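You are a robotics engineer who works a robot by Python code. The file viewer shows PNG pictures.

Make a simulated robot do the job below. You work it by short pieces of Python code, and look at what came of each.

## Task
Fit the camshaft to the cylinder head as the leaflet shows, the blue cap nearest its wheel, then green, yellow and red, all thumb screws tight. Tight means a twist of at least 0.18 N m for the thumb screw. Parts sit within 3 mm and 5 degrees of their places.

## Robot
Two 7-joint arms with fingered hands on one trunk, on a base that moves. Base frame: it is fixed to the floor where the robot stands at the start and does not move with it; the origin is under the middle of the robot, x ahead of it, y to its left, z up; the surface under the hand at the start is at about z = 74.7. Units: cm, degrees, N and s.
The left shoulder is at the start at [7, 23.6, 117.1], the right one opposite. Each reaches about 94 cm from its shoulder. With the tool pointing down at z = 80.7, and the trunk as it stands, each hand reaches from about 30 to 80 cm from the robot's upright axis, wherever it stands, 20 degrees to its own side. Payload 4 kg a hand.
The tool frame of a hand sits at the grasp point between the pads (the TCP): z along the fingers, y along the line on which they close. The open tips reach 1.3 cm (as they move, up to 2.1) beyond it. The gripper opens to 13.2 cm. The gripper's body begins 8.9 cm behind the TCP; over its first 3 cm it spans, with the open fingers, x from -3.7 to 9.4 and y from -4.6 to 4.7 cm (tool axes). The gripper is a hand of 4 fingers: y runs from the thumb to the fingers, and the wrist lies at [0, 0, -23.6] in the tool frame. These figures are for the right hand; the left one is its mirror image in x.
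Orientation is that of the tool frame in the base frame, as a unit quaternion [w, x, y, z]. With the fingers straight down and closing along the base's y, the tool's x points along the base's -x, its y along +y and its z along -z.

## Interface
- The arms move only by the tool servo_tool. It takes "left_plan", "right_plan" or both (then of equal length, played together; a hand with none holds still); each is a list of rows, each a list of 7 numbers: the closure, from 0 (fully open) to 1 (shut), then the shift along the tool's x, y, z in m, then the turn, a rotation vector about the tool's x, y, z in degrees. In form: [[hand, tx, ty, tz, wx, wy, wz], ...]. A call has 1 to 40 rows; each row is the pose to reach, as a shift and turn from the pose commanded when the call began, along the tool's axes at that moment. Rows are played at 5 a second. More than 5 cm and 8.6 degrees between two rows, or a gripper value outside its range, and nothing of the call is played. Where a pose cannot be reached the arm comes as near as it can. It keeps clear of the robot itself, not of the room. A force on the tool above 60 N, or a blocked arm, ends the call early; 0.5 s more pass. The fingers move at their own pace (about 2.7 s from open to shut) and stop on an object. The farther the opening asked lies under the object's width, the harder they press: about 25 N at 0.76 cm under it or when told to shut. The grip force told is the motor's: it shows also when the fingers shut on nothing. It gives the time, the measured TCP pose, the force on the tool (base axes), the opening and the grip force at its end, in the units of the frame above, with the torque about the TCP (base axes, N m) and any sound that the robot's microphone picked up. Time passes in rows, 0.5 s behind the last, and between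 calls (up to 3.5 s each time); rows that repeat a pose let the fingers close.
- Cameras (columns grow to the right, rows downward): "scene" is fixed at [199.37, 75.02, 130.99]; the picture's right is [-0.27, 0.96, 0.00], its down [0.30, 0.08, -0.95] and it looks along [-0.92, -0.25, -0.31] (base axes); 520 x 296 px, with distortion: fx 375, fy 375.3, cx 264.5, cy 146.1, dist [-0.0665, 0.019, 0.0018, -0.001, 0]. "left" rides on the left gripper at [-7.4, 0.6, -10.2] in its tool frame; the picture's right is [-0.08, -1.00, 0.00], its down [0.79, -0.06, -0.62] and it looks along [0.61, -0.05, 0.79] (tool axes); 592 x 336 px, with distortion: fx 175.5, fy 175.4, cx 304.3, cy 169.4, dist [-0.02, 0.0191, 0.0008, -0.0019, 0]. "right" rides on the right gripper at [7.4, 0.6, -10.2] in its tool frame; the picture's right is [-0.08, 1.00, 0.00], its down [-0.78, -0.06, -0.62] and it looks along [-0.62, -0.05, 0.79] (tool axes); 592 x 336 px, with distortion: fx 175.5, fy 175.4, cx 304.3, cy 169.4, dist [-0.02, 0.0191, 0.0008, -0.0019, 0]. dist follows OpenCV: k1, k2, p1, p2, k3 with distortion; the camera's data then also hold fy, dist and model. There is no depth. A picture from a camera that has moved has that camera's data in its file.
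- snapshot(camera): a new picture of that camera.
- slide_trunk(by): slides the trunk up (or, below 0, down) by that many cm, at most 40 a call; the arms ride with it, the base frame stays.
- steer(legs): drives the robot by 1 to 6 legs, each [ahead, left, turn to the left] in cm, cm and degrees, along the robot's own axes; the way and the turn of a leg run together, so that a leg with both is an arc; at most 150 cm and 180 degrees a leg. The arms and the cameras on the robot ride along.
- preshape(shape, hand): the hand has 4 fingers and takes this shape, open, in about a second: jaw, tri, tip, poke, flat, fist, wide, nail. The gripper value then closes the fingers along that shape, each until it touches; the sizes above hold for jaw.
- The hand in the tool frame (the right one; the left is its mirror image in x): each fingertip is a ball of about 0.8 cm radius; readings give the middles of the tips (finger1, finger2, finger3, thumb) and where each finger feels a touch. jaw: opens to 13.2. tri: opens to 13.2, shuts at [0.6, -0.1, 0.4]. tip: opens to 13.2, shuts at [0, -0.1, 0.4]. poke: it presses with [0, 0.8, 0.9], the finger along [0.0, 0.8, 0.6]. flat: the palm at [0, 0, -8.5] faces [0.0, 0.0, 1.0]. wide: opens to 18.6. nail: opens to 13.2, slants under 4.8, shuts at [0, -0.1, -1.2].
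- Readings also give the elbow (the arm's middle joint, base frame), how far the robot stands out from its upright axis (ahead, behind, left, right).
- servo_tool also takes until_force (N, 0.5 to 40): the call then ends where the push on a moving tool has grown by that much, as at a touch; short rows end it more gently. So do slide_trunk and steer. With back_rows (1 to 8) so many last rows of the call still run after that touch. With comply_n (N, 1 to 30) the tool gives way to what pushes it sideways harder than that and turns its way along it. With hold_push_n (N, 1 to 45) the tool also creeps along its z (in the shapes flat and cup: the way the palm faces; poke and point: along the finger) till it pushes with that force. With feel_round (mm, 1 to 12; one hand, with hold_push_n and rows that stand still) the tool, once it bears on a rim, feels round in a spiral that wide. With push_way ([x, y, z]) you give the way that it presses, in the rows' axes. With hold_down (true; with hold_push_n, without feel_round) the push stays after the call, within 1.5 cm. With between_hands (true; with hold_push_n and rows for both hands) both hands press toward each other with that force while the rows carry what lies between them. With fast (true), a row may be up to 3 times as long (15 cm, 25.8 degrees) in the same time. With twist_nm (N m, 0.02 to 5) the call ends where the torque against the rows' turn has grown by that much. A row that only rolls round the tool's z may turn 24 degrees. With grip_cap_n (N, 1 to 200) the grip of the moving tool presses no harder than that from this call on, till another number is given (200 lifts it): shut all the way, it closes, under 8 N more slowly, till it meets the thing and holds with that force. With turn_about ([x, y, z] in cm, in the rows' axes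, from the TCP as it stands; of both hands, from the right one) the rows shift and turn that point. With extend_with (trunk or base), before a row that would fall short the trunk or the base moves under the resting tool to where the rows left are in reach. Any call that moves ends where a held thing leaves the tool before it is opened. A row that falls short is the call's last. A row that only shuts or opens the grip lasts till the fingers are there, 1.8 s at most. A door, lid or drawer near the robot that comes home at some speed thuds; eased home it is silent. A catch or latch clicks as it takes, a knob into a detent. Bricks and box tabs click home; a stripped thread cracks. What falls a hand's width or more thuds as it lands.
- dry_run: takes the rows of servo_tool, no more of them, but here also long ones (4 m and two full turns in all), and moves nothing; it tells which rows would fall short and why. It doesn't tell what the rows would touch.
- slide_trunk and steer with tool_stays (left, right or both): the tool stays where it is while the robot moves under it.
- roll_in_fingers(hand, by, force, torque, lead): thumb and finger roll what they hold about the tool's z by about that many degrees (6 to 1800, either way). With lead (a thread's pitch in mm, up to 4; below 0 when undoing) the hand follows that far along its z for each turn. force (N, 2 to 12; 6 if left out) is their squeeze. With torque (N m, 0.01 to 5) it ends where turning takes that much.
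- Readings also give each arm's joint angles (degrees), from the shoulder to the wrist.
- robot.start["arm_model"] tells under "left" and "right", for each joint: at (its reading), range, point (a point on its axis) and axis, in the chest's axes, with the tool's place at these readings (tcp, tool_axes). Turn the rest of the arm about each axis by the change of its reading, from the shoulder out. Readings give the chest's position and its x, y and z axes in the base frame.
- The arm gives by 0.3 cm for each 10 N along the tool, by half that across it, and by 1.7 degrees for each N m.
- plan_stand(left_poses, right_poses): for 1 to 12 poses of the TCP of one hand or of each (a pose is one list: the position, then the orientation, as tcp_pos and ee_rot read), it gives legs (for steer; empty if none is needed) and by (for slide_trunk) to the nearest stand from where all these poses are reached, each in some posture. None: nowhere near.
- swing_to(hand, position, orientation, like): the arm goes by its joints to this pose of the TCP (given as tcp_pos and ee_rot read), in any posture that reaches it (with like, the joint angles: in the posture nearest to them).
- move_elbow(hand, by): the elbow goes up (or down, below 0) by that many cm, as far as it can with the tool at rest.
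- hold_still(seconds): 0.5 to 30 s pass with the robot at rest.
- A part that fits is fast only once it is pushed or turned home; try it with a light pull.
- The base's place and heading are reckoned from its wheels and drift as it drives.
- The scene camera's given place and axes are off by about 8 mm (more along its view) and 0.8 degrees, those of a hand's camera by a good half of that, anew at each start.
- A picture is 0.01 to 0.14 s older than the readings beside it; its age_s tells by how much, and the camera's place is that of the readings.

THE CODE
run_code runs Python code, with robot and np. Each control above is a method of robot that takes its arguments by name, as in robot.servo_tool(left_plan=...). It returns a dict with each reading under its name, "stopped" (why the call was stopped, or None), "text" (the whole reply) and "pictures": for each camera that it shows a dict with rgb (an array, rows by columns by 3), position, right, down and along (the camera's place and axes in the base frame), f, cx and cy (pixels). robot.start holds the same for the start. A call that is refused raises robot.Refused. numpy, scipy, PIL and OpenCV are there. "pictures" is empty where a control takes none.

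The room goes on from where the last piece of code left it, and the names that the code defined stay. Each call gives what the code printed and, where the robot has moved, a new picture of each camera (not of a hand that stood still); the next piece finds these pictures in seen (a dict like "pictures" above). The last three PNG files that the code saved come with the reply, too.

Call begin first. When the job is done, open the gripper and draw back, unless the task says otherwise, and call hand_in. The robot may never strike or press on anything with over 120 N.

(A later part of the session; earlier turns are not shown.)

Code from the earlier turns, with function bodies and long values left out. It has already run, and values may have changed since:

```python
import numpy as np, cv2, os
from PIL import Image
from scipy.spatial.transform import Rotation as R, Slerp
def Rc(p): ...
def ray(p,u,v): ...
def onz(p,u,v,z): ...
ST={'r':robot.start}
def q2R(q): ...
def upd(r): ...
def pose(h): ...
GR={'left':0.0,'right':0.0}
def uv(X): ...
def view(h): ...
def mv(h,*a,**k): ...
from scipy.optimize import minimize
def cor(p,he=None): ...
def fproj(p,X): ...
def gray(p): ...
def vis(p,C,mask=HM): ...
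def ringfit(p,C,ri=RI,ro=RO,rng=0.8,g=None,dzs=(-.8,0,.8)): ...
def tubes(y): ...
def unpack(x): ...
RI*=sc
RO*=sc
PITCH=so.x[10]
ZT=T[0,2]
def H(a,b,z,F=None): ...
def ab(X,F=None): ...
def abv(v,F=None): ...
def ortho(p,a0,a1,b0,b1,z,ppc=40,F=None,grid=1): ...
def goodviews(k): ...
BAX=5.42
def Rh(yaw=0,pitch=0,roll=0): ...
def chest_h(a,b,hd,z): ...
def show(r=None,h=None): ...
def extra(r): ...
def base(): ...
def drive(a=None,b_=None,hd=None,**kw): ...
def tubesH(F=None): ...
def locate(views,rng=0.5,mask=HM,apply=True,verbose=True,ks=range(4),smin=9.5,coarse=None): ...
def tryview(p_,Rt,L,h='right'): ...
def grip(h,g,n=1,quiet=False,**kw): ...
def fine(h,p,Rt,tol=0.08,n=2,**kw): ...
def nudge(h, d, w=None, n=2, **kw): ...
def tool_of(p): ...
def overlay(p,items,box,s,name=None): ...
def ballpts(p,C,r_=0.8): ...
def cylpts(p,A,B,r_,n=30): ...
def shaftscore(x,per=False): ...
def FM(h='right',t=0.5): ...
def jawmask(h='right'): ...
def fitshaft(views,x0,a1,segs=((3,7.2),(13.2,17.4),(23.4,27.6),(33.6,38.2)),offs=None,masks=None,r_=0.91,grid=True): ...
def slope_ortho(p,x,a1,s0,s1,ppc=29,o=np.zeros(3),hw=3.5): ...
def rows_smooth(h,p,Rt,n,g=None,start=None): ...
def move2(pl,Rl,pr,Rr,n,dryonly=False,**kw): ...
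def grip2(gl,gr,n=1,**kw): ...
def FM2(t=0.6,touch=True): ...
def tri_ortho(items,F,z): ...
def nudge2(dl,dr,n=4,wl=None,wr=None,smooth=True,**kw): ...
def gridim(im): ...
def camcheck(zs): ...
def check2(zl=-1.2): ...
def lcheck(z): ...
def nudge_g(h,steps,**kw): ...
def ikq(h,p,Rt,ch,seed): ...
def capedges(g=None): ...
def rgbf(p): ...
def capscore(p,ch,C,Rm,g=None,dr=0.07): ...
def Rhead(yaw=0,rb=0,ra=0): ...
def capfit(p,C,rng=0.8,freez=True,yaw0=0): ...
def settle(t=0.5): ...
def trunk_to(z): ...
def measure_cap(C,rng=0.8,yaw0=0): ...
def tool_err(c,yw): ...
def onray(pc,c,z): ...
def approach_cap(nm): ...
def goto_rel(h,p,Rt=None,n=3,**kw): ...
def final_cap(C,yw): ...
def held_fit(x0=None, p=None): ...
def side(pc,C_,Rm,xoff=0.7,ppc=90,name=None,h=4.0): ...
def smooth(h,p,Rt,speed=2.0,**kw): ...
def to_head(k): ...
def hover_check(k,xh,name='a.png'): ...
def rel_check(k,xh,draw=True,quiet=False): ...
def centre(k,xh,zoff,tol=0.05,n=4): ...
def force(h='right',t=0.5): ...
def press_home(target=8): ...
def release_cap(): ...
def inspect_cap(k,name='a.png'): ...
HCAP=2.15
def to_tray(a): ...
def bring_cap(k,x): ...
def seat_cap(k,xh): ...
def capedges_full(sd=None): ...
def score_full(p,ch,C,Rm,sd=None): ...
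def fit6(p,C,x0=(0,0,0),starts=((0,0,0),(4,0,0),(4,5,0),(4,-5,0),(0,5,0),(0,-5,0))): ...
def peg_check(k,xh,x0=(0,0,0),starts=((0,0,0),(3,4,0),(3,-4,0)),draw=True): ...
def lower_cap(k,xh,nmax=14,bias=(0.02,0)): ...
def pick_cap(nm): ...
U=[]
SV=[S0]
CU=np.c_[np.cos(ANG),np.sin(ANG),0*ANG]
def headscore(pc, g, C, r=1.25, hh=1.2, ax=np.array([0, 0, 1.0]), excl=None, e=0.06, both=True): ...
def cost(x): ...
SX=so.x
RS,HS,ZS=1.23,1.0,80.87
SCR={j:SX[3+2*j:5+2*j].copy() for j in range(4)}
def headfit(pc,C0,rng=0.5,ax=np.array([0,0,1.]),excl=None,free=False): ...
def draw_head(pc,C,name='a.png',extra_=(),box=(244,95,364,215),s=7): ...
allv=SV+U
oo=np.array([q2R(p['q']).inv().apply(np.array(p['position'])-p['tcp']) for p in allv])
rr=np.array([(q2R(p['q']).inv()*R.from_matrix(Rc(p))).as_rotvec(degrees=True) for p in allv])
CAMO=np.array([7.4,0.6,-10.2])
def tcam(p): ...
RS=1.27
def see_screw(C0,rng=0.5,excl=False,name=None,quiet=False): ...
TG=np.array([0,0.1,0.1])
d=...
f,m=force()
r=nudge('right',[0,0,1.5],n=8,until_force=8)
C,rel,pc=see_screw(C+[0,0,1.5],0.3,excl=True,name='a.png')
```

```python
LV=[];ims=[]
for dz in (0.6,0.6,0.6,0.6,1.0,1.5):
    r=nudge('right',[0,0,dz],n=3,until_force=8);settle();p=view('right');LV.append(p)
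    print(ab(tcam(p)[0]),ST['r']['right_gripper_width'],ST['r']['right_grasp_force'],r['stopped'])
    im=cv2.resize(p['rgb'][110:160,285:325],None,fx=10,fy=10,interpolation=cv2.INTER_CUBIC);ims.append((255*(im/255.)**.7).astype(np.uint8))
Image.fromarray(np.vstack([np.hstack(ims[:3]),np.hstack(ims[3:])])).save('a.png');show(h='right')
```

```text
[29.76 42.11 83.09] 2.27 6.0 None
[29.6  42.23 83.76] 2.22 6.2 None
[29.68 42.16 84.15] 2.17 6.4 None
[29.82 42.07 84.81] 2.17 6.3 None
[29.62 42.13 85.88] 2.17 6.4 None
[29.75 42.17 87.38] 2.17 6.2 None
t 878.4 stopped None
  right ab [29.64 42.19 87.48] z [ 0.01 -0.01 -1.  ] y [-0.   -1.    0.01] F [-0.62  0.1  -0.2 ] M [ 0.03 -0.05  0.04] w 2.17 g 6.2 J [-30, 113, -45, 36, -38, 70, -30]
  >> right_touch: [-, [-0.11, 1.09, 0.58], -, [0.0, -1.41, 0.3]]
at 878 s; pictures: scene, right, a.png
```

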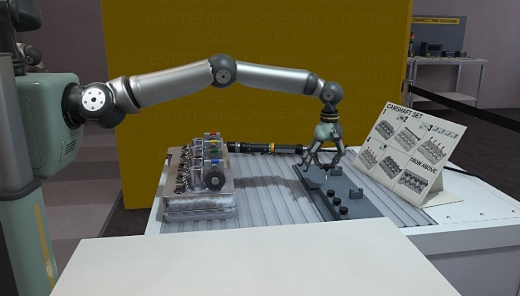

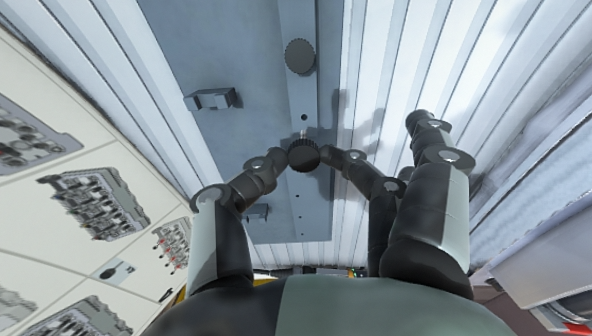

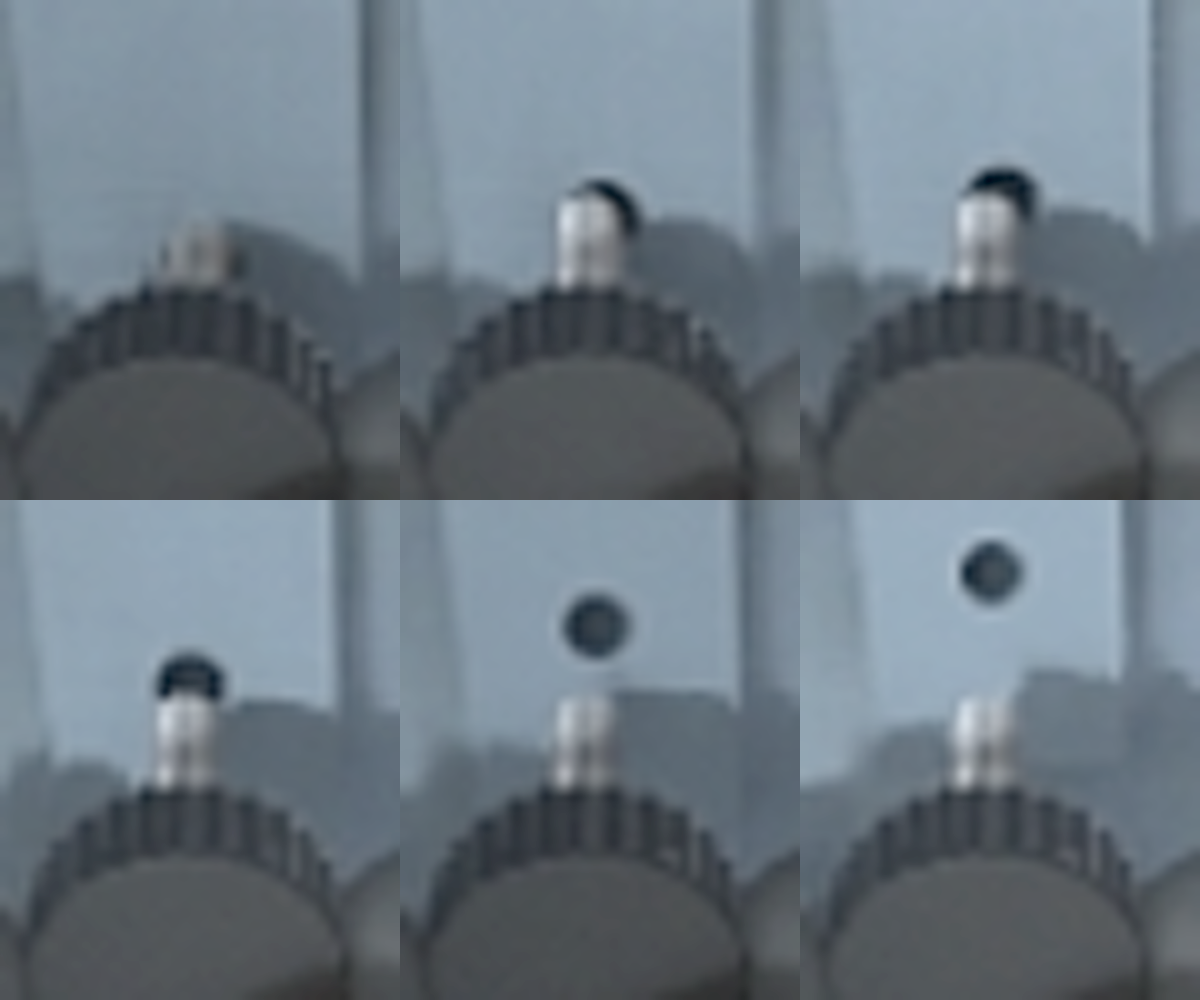

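```python
def blob(p,u,v,rad=5):
    g=p['rgb'].astype(float).mean(2)
    for it in range(3):
        yy,xx=np.mgrid[int(v)-rad-1:int(v)+rad+3,int(u)-rad-1:int(u)+rad+3];d=np.hypot(xx-u,yy-v);pt=g[yy,xx]
        bg=np.median(pt[(d>rad-.5)&(d<rad+1)]);lo=pt[d<rad].min();w=np.clip((bg-pt)/(bg-lo)/0.55,0,1)*(d<rad);w[w<.15]=0
        u,v=(w*xx).sum()/w.sum(),(w*yy).sum()/w.sum()
    return u,v,2*np.sqrt(w.sum()/np.pi)
hs=[blob(LV[4],304.2,122),blob(LV[5],303.7,116.7)];print(hs)
for p,h_ in zip(LV[4:],hs):
    for z in (78.7,78.9,79.1): print(z,ab(onz(cor(p),h_[0],h_[1],z)))
p=LV[-1];pc=cor(p);t,Rt=tcam(p)
print(np.round(p['rgb'][125:142,297:310].astype(float).mean(2)).astype(int))
print((p['rgb'][125:142,297:310,0].astype(int)-p['rgb'][125:142,297:310,2]))
C,s=headfit(pc,t+Rt.apply([0,-.16,-.04]),0.3,excl=Rt.apply([0,1,0]));print('head in tool',Rt.inv().apply(C-t))
for L in (4.4,4.6,4.8,5.0,5.2): print(L,fproj(pc,C+Rt.apply([0.25,0,L])),fproj(pc,C+Rt.apply([0,0,L])))
```

```text
[(np.float64(304.21392144582626), np.float64(122.1674420685336), np.float64(7.169823978832045)), (np.float64(303.69906175605655), np.float64(116.858003080801), np.float64(6.684245141768222))]
78.7 [29.51 42.14 78.7 ]
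78.9 [29.6  42.13 78.9 ]
79.1 [29.68 42.13 79.1 ]
78.7 [29.62 42.16 78.7 ]
78.9 [29.7  42.16 78.9 ]
79.1 [29.78 42.16 79.1 ]
[[147 148 148 148 148 148 147 145 144 143 138 137 139]
 [145 146 148 148 148 147 147 147 146 143 132 124 125]
 [145 147 146 146 147 147 148 145 146 140 114  93  91]
 [145 145 147 146 146 145 145 146 148 137 108  91  92]
 [145 145 144 141 146 152 147 150 149 115  90  88  90]
 [145 144 144 140 188 173 152 162 140 104  88  88  89]
 [136 136 135 144 203 169 143 158 135 103  87  85  87]
 [104 107 110 149 206 168 137 153 128 101  89  86  86]
 [ 89  89 103 145 185 151 132 135 107  88  86  85  85]
 [ 85  82  88 124 159 128  93 107  90  78  82  86  84]
 [ 86  82  78 103 135 109  73  92  83  76  82  83  85]
 [ 84  81  77 103 149 112  84 105  93  78  77  77  78]
 [ 83  89  84 119 178 114  98 120 106  85  76  73  74]
 [ 88  89  67  96 124  75  75  98  80  64  70  76  74]
 [ 73  63  32  47  48  34  41  57  42  32  53  70  62]
 [ 45  44  33  42  41  35  45  49  42  33  46  49  37]
 [ 39  44  35  44  42  35  46  50  41  35  46  49  39]]
[[-44 -44 -45 -45 -44 -44 -43 -44 -43 -43 -41 -40 -40]
 [-44 -45 -45 -44 -45 -44 -44 -44 -43 -42 -39 -37 -36]
 [-45 -45 -44 -45 -45 -44 -43 -43 -42 -40 -36 -33 -31]
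 [-44 -44 -44 -44 -43 -42 -42 -40 -39 -37 -33 -29 -29]
 [-43 -44 -43 -42 -39 -36 -35 -35 -34 -33 -30 -28 -28]
 [-43 -42 -41 -38 -33 -28 -27 -25 -24 -26 -27 -27 -27]
 [-40 -39 -37 -33 -26 -22 -20 -17 -17 -21 -24 -26 -27]
 [-34 -35 -33 -28 -22 -19 -16 -14 -13 -18 -23 -26 -27]
 [-29 -29 -28 -24 -20 -17 -16 -13 -12 -17 -22 -25 -26]
 [-26 -27 -25 -21 -17 -16 -13 -10 -10 -16 -22 -25 -25]
 [-25 -25 -23 -19 -15 -13 -10  -8  -9 -14 -20 -24 -25]
 [-25 -25 -22 -17 -13 -11  -9  -8  -9 -13 -18 -22 -23]
 [-24 -22 -19 -15 -13 -12 -10 -10 -10 -13 -16 -20 -22]
 [-21 -19 -17 -14 -12 -11 -11 -12 -11 -12 -14 -17 -19]
 [-18 -16 -13 -11 -11 -11 -11 -12 -12 -12 -12 -14 -16]
 [-14 -12 -11 -11 -11 -11 -10 -11 -12 -11 -11 -12 -13]
 [-11 -10 -11 -11 -11 -11 -10 -11 -11 -11 -11 -11 -12]]
head in tool [-0.06 -0.14 -0.04]
4.4 [302.84 130.51] [303.04 132.92]
4.6 [302.84 129.58] [303.03 131.97]
4.8 [302.84 128.66] [303.03 131.05]
5.0 [302.83 127.76] [303.02 130.13]
5.2 [302.83 126.88] [303.02 129.24]
at 878 s; pictures: none, as the robot has not moved
```

```python
LS=4.7;ZC=ZT+HCAP;BH=3.22
def screw_to_head(k):
    a=ab(pose('right')[0])[0]
    smooth('right',H(a,39,88),Rh(180),1.5)
    trunk_to(132)
    smooth('right',H((a+k*PITCH)/2,21,104),Rh(180),2.5)
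    smooth('right',H(k*PITCH,6,101),Rh(180),2.5)
    smooth('right',H(k*PITCH,BH-.14,ZC+LS+2.0),Rh(180),1.5);settle();show(h='right')
screw_to_head(0)
p=view('right')
def zoom(p,name='a.png',items=(),box=(274,100,334,180),s=11):
    im=overlay(cor(p),list(items),box,s);im=(255*(im/255.)**.8).astype(np.uint8)
    if name: Image.fromarray(im).save(name)
    return im
_=zoom(p)
```

```text
t 891.9 stopped None
  right ab [-0.02  2.87 98.07] z [ 0.  0. -1.] y [ 0. -1. -0.] F [ 0.37  0.48 -0.1 ] M [0.   0.02 0.01] w 2.47 g 5.6 J [-35, 118, 13, 112, -59, 12, 27]
  >> right_touch: [-, [-0.05, 1.0, 0.46], -, [-0.04, -1.55, 0.28]]
at 892 s; pictures: scene, right, left, a.png
```

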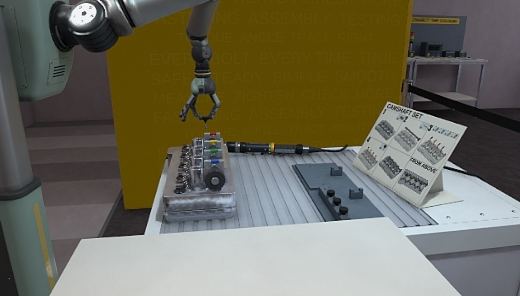

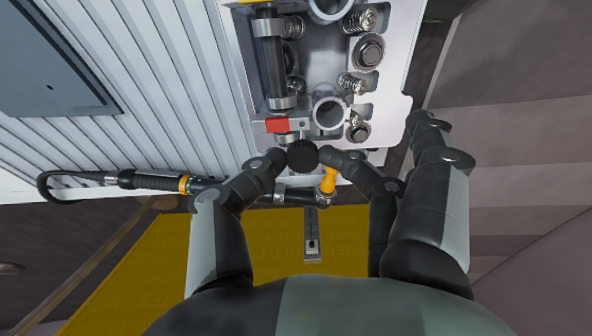

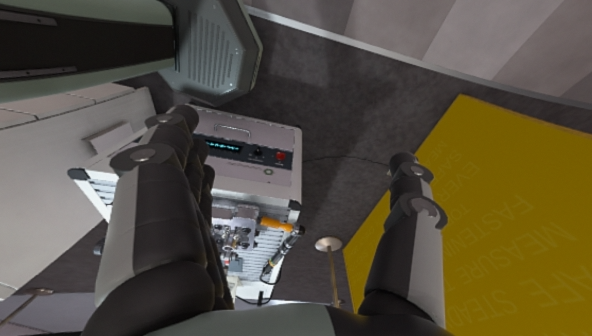

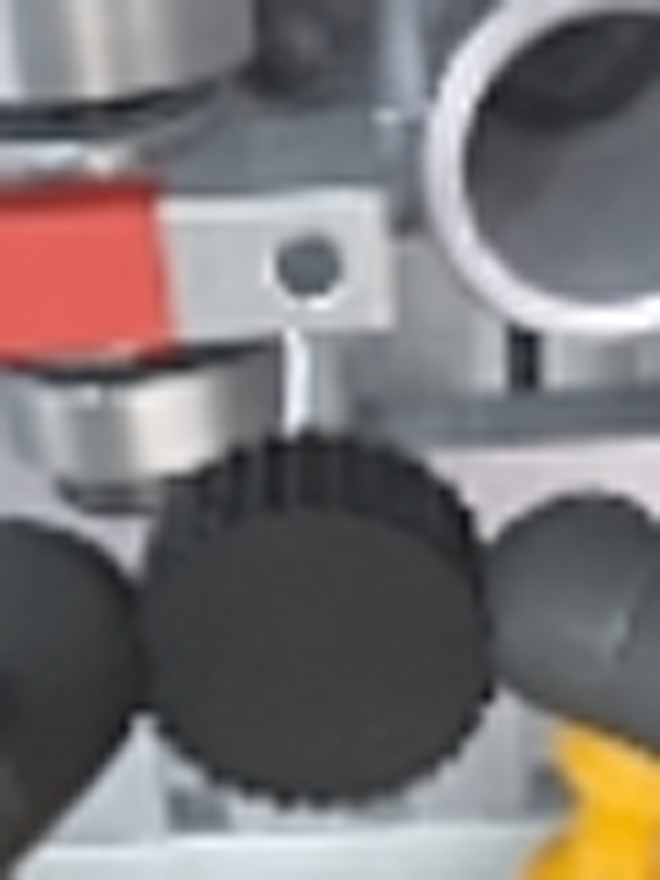

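```python
nudge('right',[0.55,2.5,0],n=6);settle();p=view('right')
_=zoom(p)
rgb=p['rgb'].astype(float)
print(np.round(rgb[124:140,296:310,1]).astype(int))
print(np.round(rgb[124:140,296:310,0]-rgb[124:140,296:310,2]).astype(int))
show(h='right')
```

```text
[[ 89  89  88  89  86  88  89  85  86  86  86  85  85  84]
 [ 83  84  82  83  82  84  84  83  82  82  83  82  81  81]
 [ 81  82  81  81  81  83  83  82  83  81  82  79  80  80]
 [ 81  82  81  82  82  82  82  83  83  80  79  78  78  79]
 [ 81  80  82  80  83  84  83  84  84  82  77  77  77  79]
 [ 82  82  82  82  80  88  88  91  89  86  80  75  75  76]
 [ 81  80  80  78  88 141 129 126 117  96  82  74  71  72]
 [ 78  79  80  83 146 203 148 136 121  95  81  72  65  64]
 [ 78  79  79  87 181 231 153 143 128  99  80  71  64  63]
 [ 78  79  81  88 190 239 156 146 131 102  84  73  67  67]
 [ 85  85  84  90 204 229 156 149 135 106  81  69  65  61]
 [ 71  59  56  64 215 227 156 152 138 109  66  43  40  41]
 [ 85  63  43  46 217 228 155 153 137 108  66  40  37  38]
 [116 103  96  92 225 226 154 154 136 106  84  84 102 113]
 [124 129 126 138 218 185 110 134 127  96 112 155 192 210]
 [115 109  73  86 133 100  42  76  84  61  93 151 181 201]]
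[[149 150 150 151 152 153 153 152 152 152 152 153 152 152]
 [155 156 155 155 155 155 154 155 155 154 154 154 153 153]
 [158 157 156 156 156 155 155 155 155 154 153 152 153 153]
 [158 157 157 157 157 155 154 154 153 154 154 153 153 152]
 [158 157 157 158 155 151 148 147 148 150 151 152 152 152]
 [158 157 157 155 144 130 119 117 125 136 144 148 149 148]
 [157 157 155 144 118  86  66  63  79 105 127 139 144 142]
 [158 157 151 128  84  40  17  15  34  66 103 127 135 134]
 [158 157 147 113  57  12  -7  -8   7  38  81 114 126 125]
 [156 154 142 102  43   0 -15 -14  -3  24  64  99 112 112]
 [138 136 122  85  31  -5 -17 -14  -6  13  45  73  83  83]
 [ 94  92  80  52  14 -11 -18 -15  -9   4  21  37  43  43]
 [ 40  38  32  16  -3 -16 -18 -15  -9  -4   3   9  12  12]
 [  1   0  -1  -6 -13 -17 -17 -13  -9  -7  -4  -2  -1   1]
 [-13 -14 -13 -13 -14 -15 -13 -10  -8  -6  -5  -3  -1   1]
 [-13 -14 -13 -13 -12 -11  -9  -8  -7  -5  -4  -2   0   1]]
t 894.1 stopped None
  right ab [ 0.66  5.59 98.41] z [ 0. -0. -1.] y [-0. -1.  0.] F [ 0.09 -0.05  0.1 ] M [ 0.    0.01 -0.01] w 2.47 g 6.5 J [-33, 116, 10, 109, -60, 12, 22]
  >> right_touch: [-, [-0.05, 1.04, 0.5], -, [0.04, -1.52, 0.37]]
at 894 s; pictures: scene, right, a.png
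```

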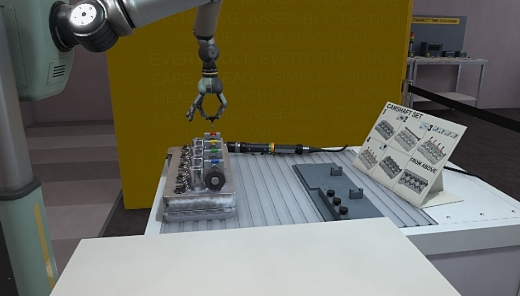

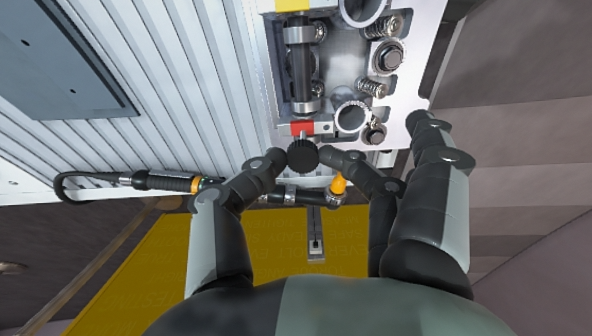

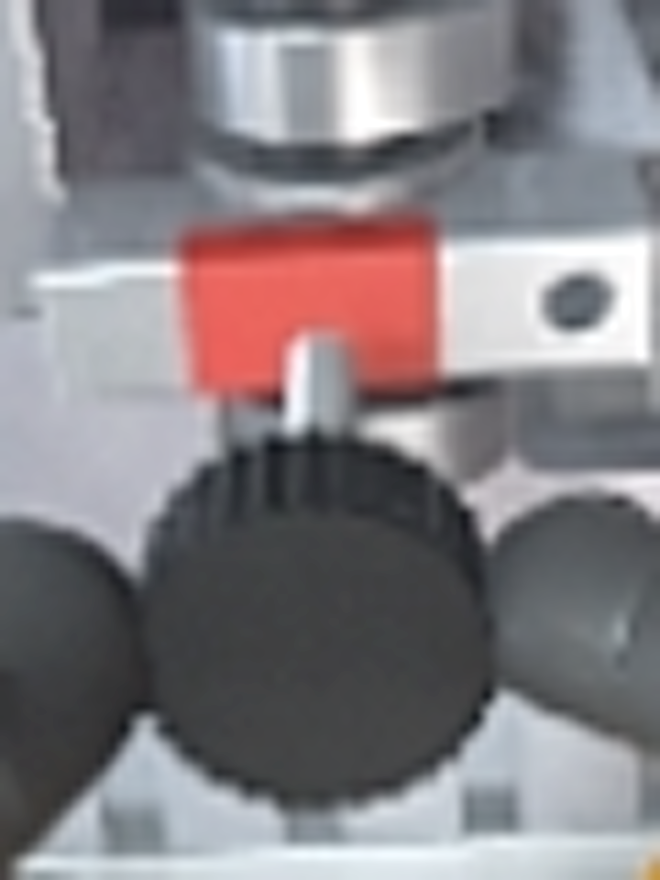

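```python
TIPPX=[302.5,129.7]
def tip3(pc,t,Rt,L=None):
    L=L or LS
    r=ray(pc,*TIPPX);o=np.array(pc['position']);zt=Rt.apply([0,0,1]);lam=((L-0.04)-(o-t)@zt)/(r@zt)
    return o+r*lam-Rt.apply([0.25,0,0])
def tip_hole(k,name=None,quiet=False,useblob=False):
    settle();p=view('right');pc=cor(p);t,Rt=tcam(p)
    c,yw,s=capfit(pc,H(k*PITCH,BAX,ZC),0.3);cz=onray(pc,c,ZC)
    hole=cz+H(np.sin(np.radians(yw))*2.2,-2.2,0)-H(0,0,0)
    T=tip3(pc,t,Rt);e=ab(T)-ab(hole)
    if useblob:
        u,v,dm=blob(p,*fproj(pc,hole),rad=4);hb=onz(pc,u,v,ZC);print('  blob-capfit',ab(hb)-ab(hole),round(dm,1))
    if not quiet: print('tcp',ab(t),'cap',ab(c),round(yw,1),round(s,1),'tip-hole',e)
    if name: zoom(p,name,[(hole+CU[::4]*.31,(0,255,0)),(T+CU[::4]*.25,(255,0,255))])
    return e,p
nudge('right',[-0.6,-2.45,0],n=6)
e,p=tip_hole(0,useblob=True)
nudge('right',[-e[0],-e[1],1.5-e[2]],n=3)
e,p=tip_hole(0,'a.png',useblob=True)
t,Rt=tcam(p);print('tip in tool',Rt.inv().apply(tip3(cor(p),t,Rt)-t))
C,s=headfit(cor(p),t+Rt.apply([0,-.16,-.04]),0.3,excl=Rt.apply([0,1,0]));print('head in tool',Rt.inv().apply(C-t))
```

```text
blob-capfit [ 0.   -0.05  0.  ] 6.2
tcp [ 0.02  3.1  98.18] cap [ 0.07  5.45 91.74] 0.1 6.8 tip-hole [0.01 0.01 1.99]
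  blob-capfit [ 0.02 -0.03  0.  ] 6.4
tcp [ 0.03  3.02 97.6 ] cap [-0.02  5.38 91.55] 0.1 6.7 tip-hole [-0.02  0.04  1.41]
tip in tool [-0.09 -0.2   4.66]
head in tool [-0.09 -0.25 -0.04]
at 897 s; pictures: scene, right, a.png
```

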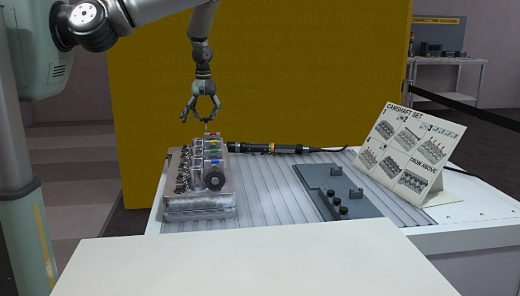

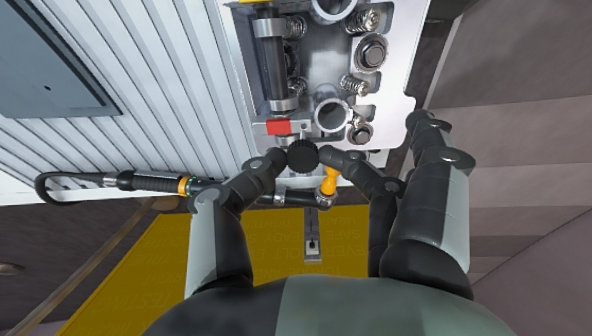

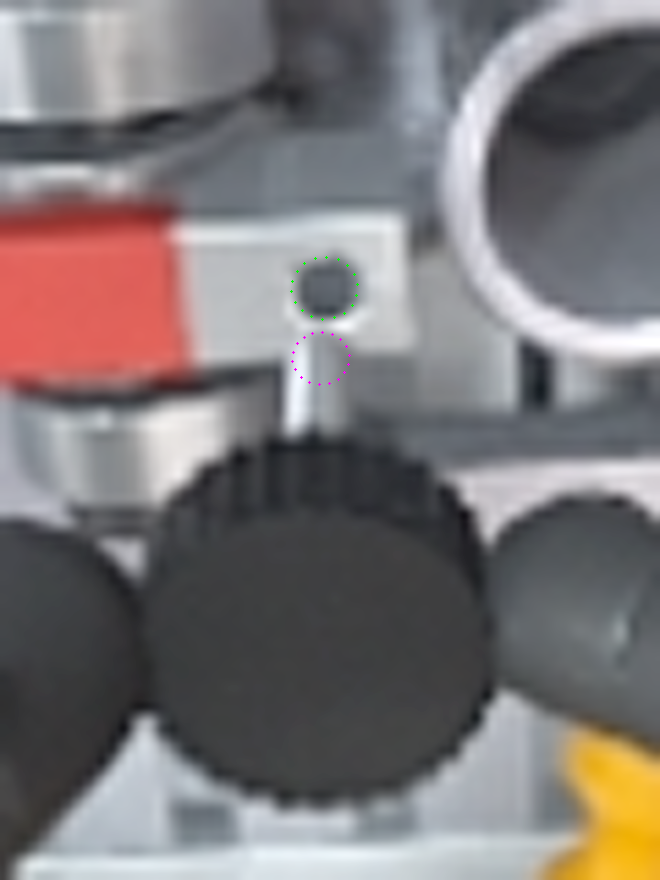

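```python
def lower_screw(k,zend,nmax=10,bias=(0,-0.03),step=0.25):
    ims=[]
    for i in range(nmax):
        e,p=tip_hole(k,quiet=True);f,m=force(t=0.8)
        print('tip-hole',e,'F',f,'w',ST['r']['right_gripper_width'],ST['r']['right_grasp_force'])
        ims.append(zoom(p,None,box=(288,114,318,174),s=8))
        if f[2]>2.0 or e[2]<zend: break
        d=np.array([bias[0]-e[0],bias[1]-e[1]])
        if 0<e[2]<0.45 and np.abs(d).max()>0.07: nudge('right',[d[0]*.8,d[1]*.8,0],n=2)
        else:
            g=0.6 if e[2]>0.2 else 0.3
            nudge('right',[d[0]*g,d[1]*g,-0.4 if e[2]>0.7 else -step],n=3)
    while len(ims)%5: ims.append(ims[0]*0)
    Image.fromarray(np.vstack([np.hstack(ims[i:i+5]) for i in range(0,len(ims),5)])).save('a.png')
    return e,f
e,f=lower_screw(0,-0.2)
```

```text
tip-hole [-0.03  0.04  1.41] F [ 0.04 -0.36 -0.4 ] w 2.47 6.8
tip-hole [ 0.09 -0.18  1.14] F [ 0.72  0.07 -0.4 ] w 2.47 6.5
tip-hole [-0.02 -0.07  0.7 ] F [ 0.49  0.08 -0.6 ] w 2.47 6.5
tip-hole [ 0.04 -0.06  0.52] F [-0.26  0.36 -0.2 ] w 2.35 6.5
tip-hole [0.03 0.05 0.21] F [-0.61  0.77 -0.8 ] w 2.35 6.3
tip-hole [-0.03 -0.05  0.14] F [-0.22  0.   -0.7 ] w 2.35 6.2
tip-hole [-0.05  0.05  0.05] F [ 0.21 -0.45  0.6 ] w 2.25 6.6
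tip-hole [-0.11  0.02 -0.07] F [0.46 0.44 0.3 ] w 2.25 6.1
tip-hole [ 0.02 -0.09 -0.18] F [-0.94  0.15  0.1 ] w 2.25 7.0
tip-hole [-0.02 -0.05 -0.65] F [ 0.72  0.3  -0.4 ] w 2.25 5.8
at 917 s; pictures: scene, right, a.png
```

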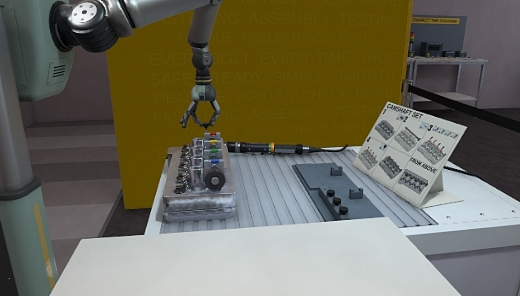

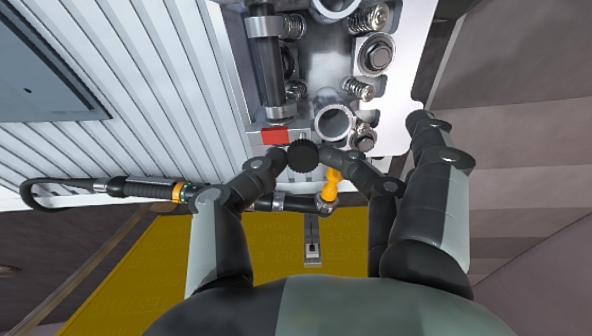

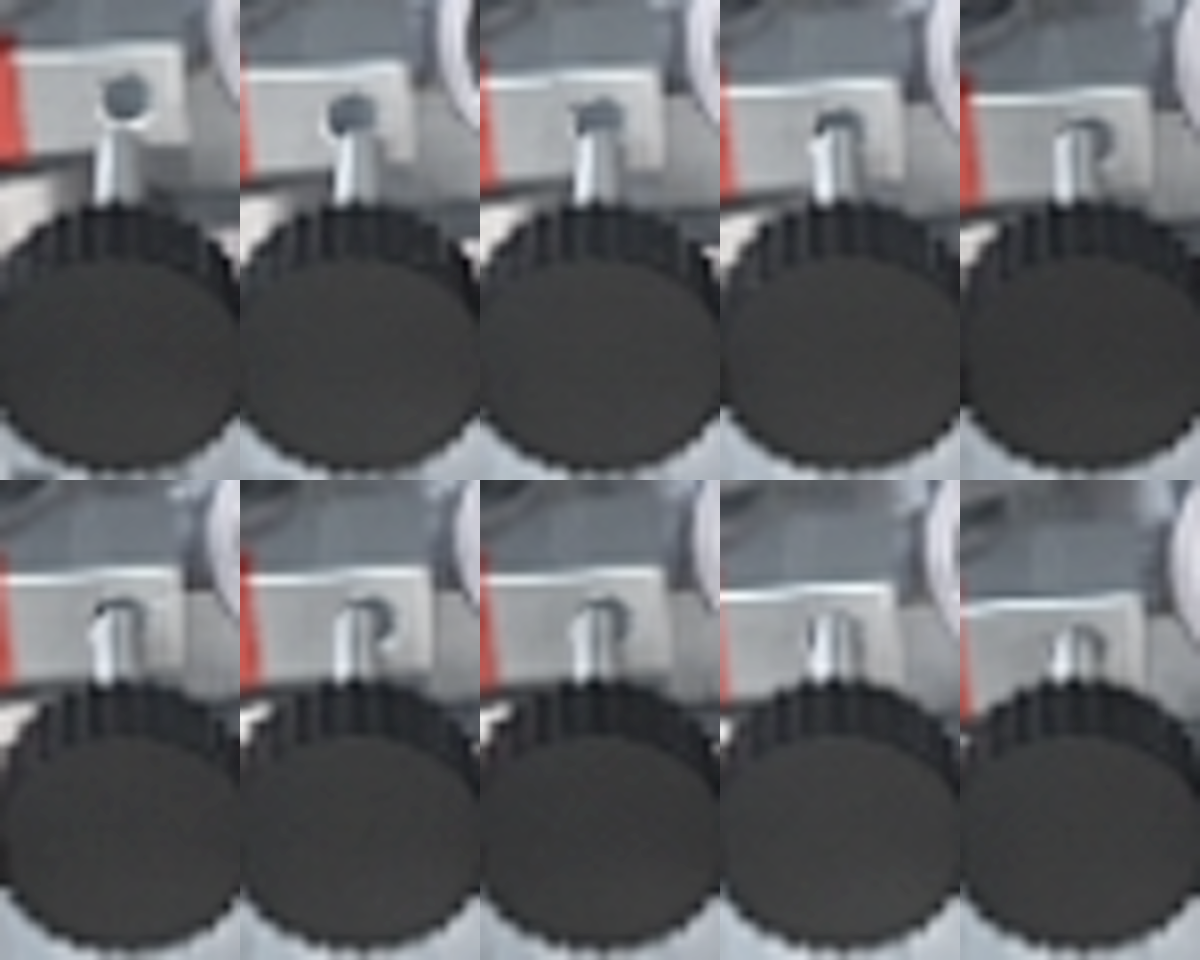

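```python
e,f=lower_screw(0,-2.6,nmax=10,bias=(0,-0.05),step=0.25)
show(h='right')
```

```text
tip-hole [-0.02 -0.05 -0.65] F [-1.47  0.21  0.  ] w 2.25 6.8
tip-hole [ 0.02 -0.07 -0.83] F [0.32 0.4  0.3 ] w 2.25 5.8
tip-hole [-0.07 -0.04 -1.03] F [ 0.52 -0.73  0.2 ] w 2.25 6.4
tip-hole [-0.07 -0.05 -1.27] F [-0.28 -0.53 -0.6 ] w 2.25 6.5
tip-hole [ 0.04 -0.06 -1.53] F [-0.5 -0.3 -1. ] w 2.25 6.2
tip-hole [-0.04 -0.09 -1.84] F [0.23 0.22 0.1 ] w 2.25 6.2
tip-hole [ 0.11 -0.07 -1.94] F [-0.14 -0.27 -1.1 ] w 2.25 6.1
tip-hole [-0.04 -0.04 -2.23] F [ 0.55  0.61 -0.7 ] w 2.24 6.1
tip-hole [-0.02 -0.04 -2.33] F [2.66 0.97 2.9 ] w 2.27 14.4
t 936.5 stopped None
  right ab [-0.01  3.16 93.76] z [ 0. -0. -1.] y [-0. -1.  0.] F [2.66 0.97 2.9 ] M [-0.    0.01  0.02] w 2.27 g 14.4 J [-44, 118, 14, 109, -53, 9, 27]
  >> right_touch: [-, [-0.18, 1.17, 0.48], -, [0.0, -1.56, 0.35]]
at 936 s; pictures: scene, right, a.png
```

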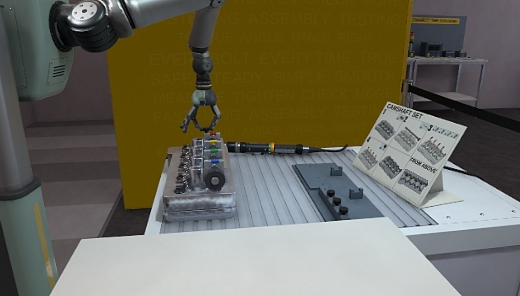

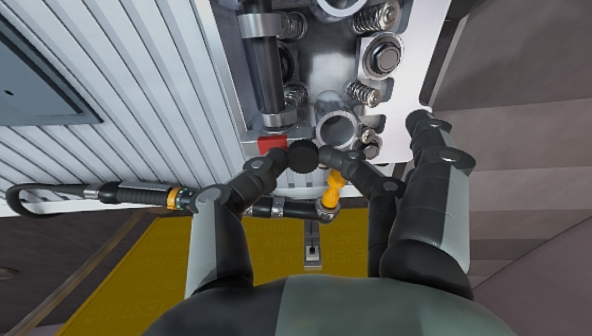

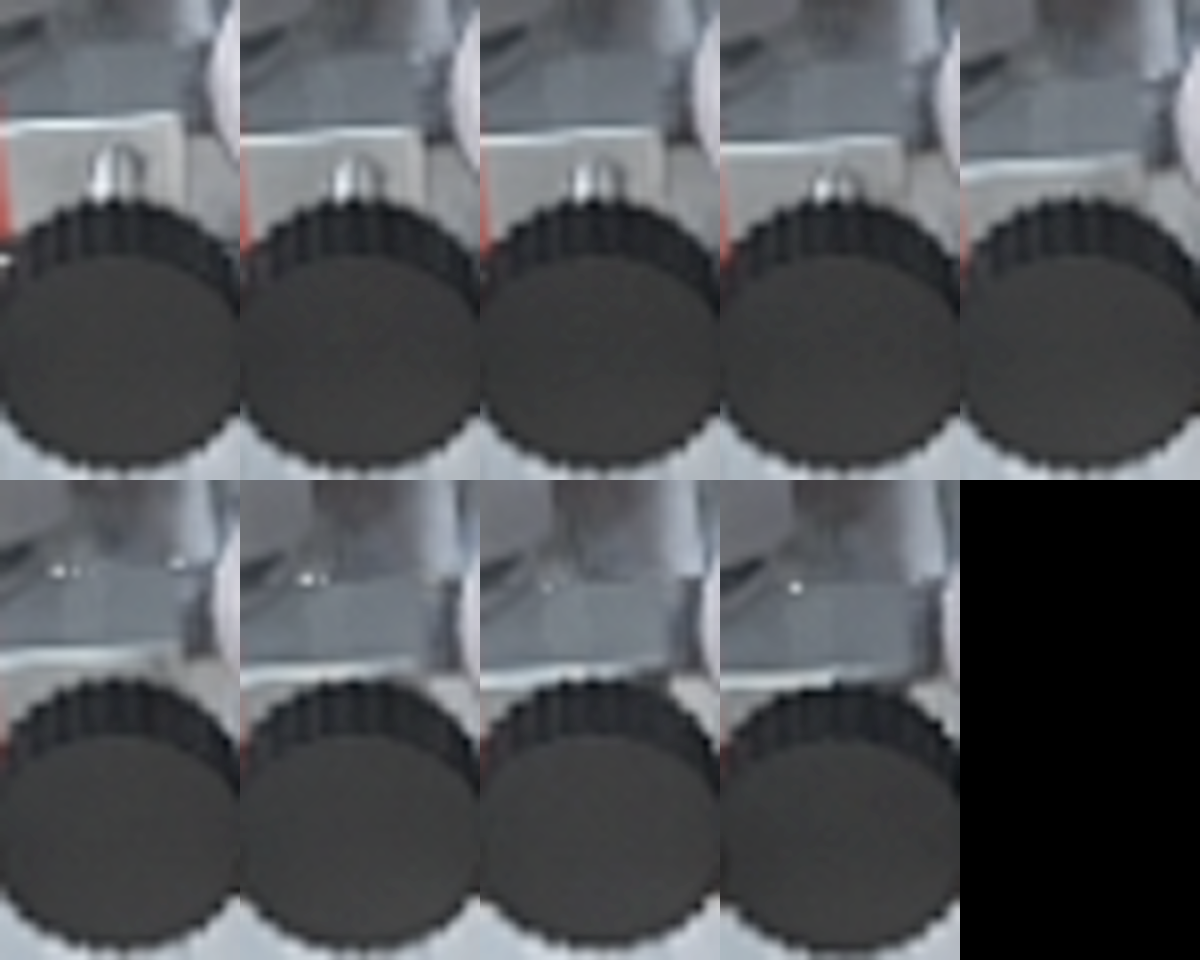

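```python
r=upd(robot.roll_in_fingers(hand='right',by=360,force=6,torque=0.1,lead=1.0))
print(r['text'])
settle();p=view('right');_=zoom(p)
```

```text
time: 964.7
left_tcp_pos: [86.59, -46.65, 112.16]
left_ee_rot: [0.002, 0.453, 0.892, -0.001]
left_wrist_force: [-0.1, 0.0, 0.1]
left_mean force: [-0.03, -0.06, 0.04]
left_moment: [0.0, 0.01, -0.01]
left_gripper_width: 13.16
left_grasp_force: 0.1
left_shape: jaw
left_fingertips: [[-2.29, 7.41, 0.63], [0.04, 7.48, 0.71], [2.25, 7.56, 0.54], [0.02, -7.58, 0.27]]
left_joint angles: [129.3, 38.8, -117.7, 118.9, -74.1, 25.0, 4.6]
left_elbow: [109.8, -64.6, 148.44]
right_tcp_pos: [69.15, 16.65, 93.57]
right_ee_rot: [0.005, 0.971, 0.237, -0.001]
right_wrist_force: [-0.5, -0.9, -0.2]
right_mean force: [-0.03, -0.09, 0.05]
right_moment: [0.04, -0.01, 0.01]
right_gripper_width: 3.24
right_grasp_force: 0.0
right_shape: tip
right_fingertips: [[2.35, 10.08, -1.01], [-0.03, 2.51, 0.63], [-2.26, 10.14, -1.19], [-0.05, -2.7, 0.36]]
right_joint angles: [-42.0, 121.6, 9.0, 109.1, -47.4, 10.5, 28.1]
right_elbow: [88.34, 29.28, 143.33]
trunk travel left (down, up): [-79.5, 14.5]
robot x, y, heading: [125.2, -14.29, -162.3]
stands out: [55.3, 28.8, 50.4, 61.6]
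chest position: [124.44, -14.11, 131.49]
chest axes: [[-0.9517, -0.3069, -0.006], [0.3069, -0.9517, 0.0039], [-0.0069, 0.0018, 1.0]]
fingers rolled: 360.0
strokes: 4
at 965 s; pictures: scene, right, a.png
```

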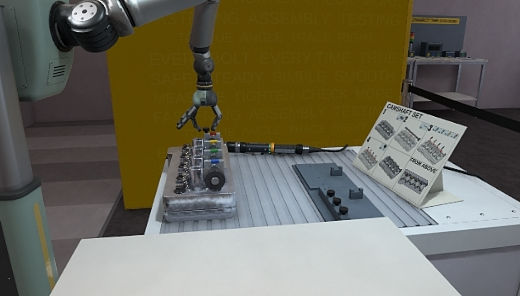

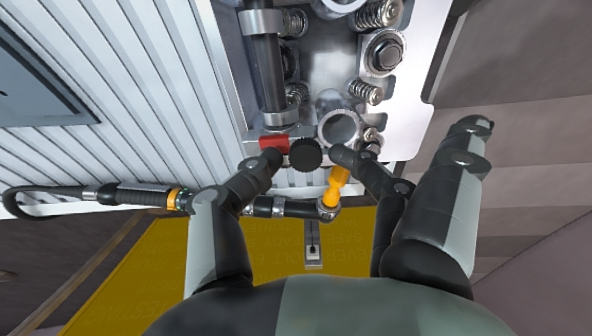

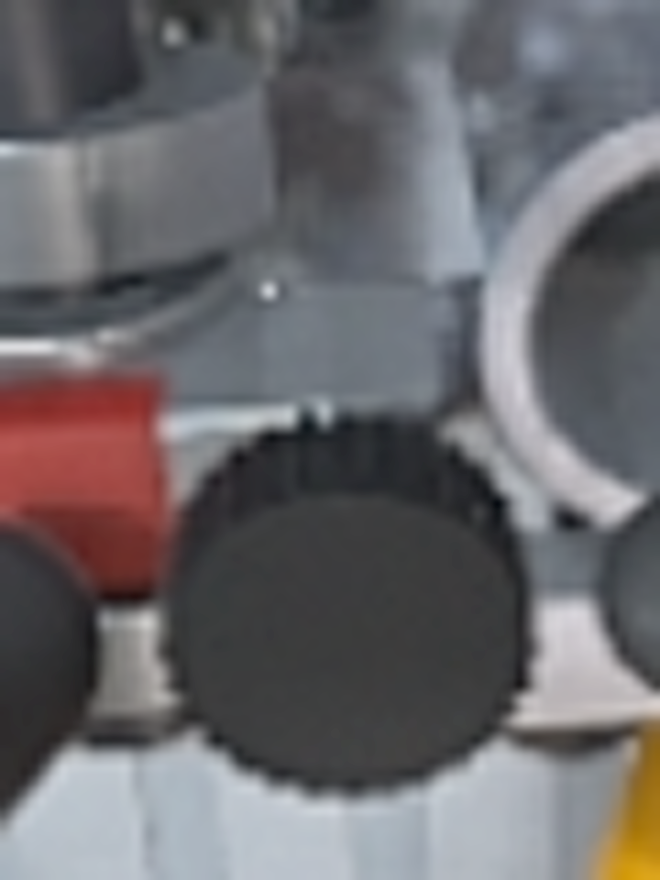

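```python
def screw_state(k,z0=93.7,quiet=False,name=None):
    settle();p=view('right');pc=cor(p);t,Rt=tcam(p)
    C,s=headfit(pc,H(k*PITCH,BH,z0),0.4)
    rg,sr=ringfit(pc,H(k*PITCH,0,ZT),RI,RO,0.3,None,(0,));rz=onray(pc,rg,ZT)
    o=ab(pc['position']);c=ab(C);lam=(ab(rz)[0]-o[0])/(c[0]-o[0]);c2=o+(c-o)*lam
    rel=c2-ab(t)
    if not quiet: print('screw',k,'top',c2,'above cap',round(c2[2]-ZC,2),'b rel',round(c2[1]-ab(rz)[1],2),'ring',ab(rz),'s',round(s,1),round(sr,1),'rel tcp',rel)
    if name: draw_head(pc,C,name)
    return c2,rel
def roll(**kw):
    r=upd(robot.roll_in_fingers(hand='right',**kw));GR['right']=1-r['right_gripper_width']/13.2
    print('t',r['time'],'tcp',ab(r['right_tcp_pos']),'stopped',r['stopped'],'w',r['right_gripper_width']);extra(r);return r
c2,rel=screw_state(0)
r=roll(by=720,force=6,torque=0.1,lead=1.0)
c2,rel=screw_state(0,name='a.png')
```

```text
screw 0 top [-0.04  3.38 93.74] above cap 2.21 b rel 3.19 ring [-0.04  0.19 89.38] s 10.9 13.8 rel tcp [ 0.1  -0.03  0.17]
t 1015.3 tcp [ 0.07  3.29 93.22] stopped None w 2.8
  >> fingers rolled: 720.0
  >> strokes: 6
screw 0 top [-0.08  3.24 93.61] above cap 2.08 b rel 3.22 ring [-0.08  0.02 89.38] s 11.2 13.6 rel tcp [-0.01  0.04  0.27]
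at 1016 s; pictures: scene, right, a.png
```

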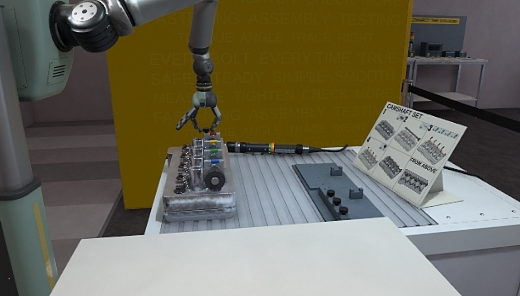

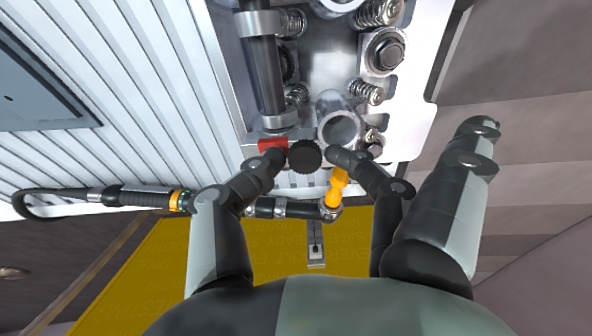

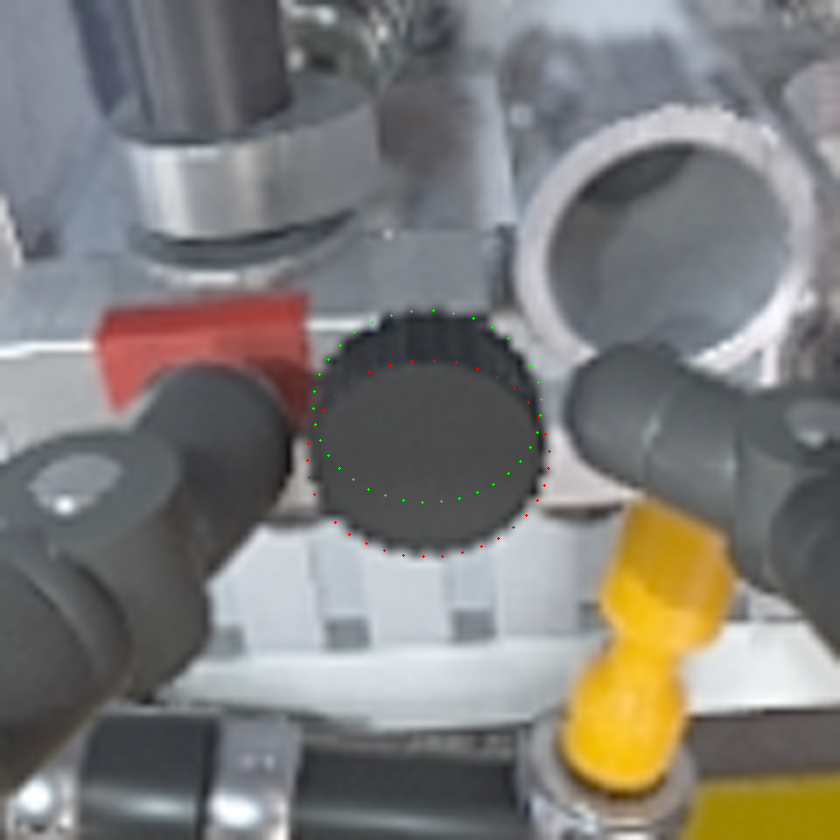

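```python
nudge('right',[0,0,0.13],n=2)
c2,rel=screw_state(0)
r=roll(by=1080,force=6,torque=0.1,lead=1.0)
c2,rel=screw_state(0,z0=93.5,name='a.png')
```

```text
screw 0 top [-0.08  3.26 93.62] above cap 2.09 b rel 3.2 ring [-0.08  0.05 89.38] s 10.9 14.1 rel tcp [0.04 0.01 0.14]
t 1062.7 tcp [-0.22  3.37 93.19] stopped the twist at the wrist rose to the torque asked for w 3.17
  >> fingers rolled: 457.0
  >> strokes: 6
  >> stopped: the twist at the wrist rose to the torque asked for
screw 0 top [ 0.1   3.23 93.51] above cap 1.98 b rel 3.17 ring [ 0.1   0.05 89.38] s 9.9 12.8 rel tcp [ 0.01 -0.01  0.34]
at 1063 s; pictures: scene, right, a.png
```

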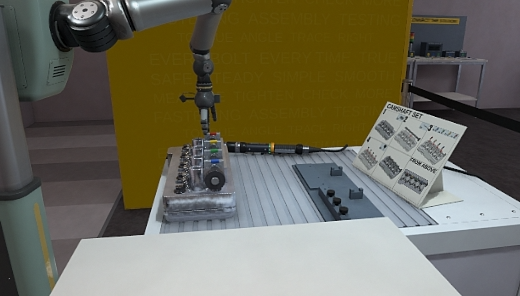

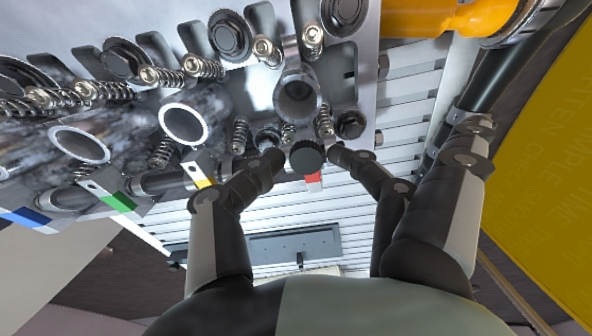

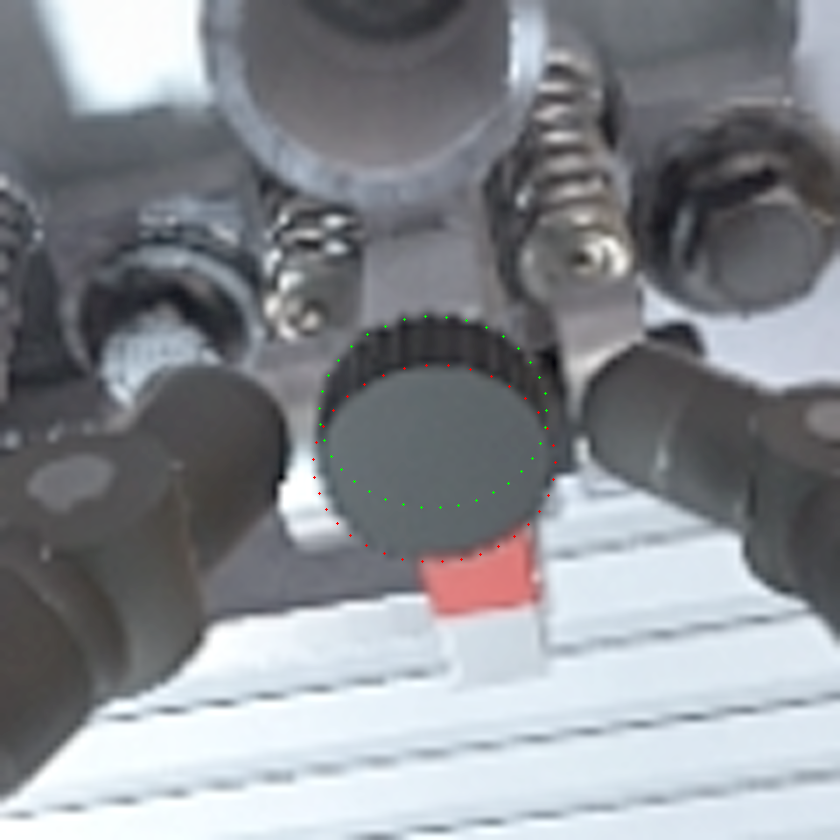

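```python
show(h='right')
grip('right',0.66,1,quiet=True)
t,Rt=pose('right')
mv('right',t+[0,0,0.25],Rh(180),astep=8);show(h='right')
def centre_on_screw(k,zt=0.1,n=4,z0=93.5):
    for i in range(n):
        c2,rel=screw_state(k,z0=z0);Rt=pose('right')[1]
        tg=abv(Rt.apply([0,-0.05,0]))+[0,0,zt];d=rel-tg
        if abs(d[0])<0.08 and abs(d[1])<0.1 and abs(d[2])<0.13: break
        nudge('right',d*.85,n=2)
    return c2,rel
centre_on_screw(0)
```

```text
t 1063.2 stopped None
  right ab [-0.22  3.37 93.19] z [-0.01  0.   -1.  ] y [-0.99  0.13  0.01] F [-0.04  0.14 -0.1 ] M [0.02 0.04 0.02] w 3.17 g 0.0 J [-47, 115, 19, 108, -56, 7, 122]
t 1067.5 stopped None
  right ab [-0.13  3.2  93.41] z [ 0. -0. -1.] y [-0. -1.  0.] F [-0.26  0.36  0.  ] M [-0.   -0.01  0.01] w 4.44 g 0.1 J [-42, 125, 6, 110, -43, 11, 30]
screw 0 top [-0.03  3.41 93.46] above cap 1.93 b rel 3.22 ring [-0.03  0.19 89.38] s 11.1 14.2 rel tcp [-0.04  0.07  0.07]
at 1068 s; pictures: scene, right
```

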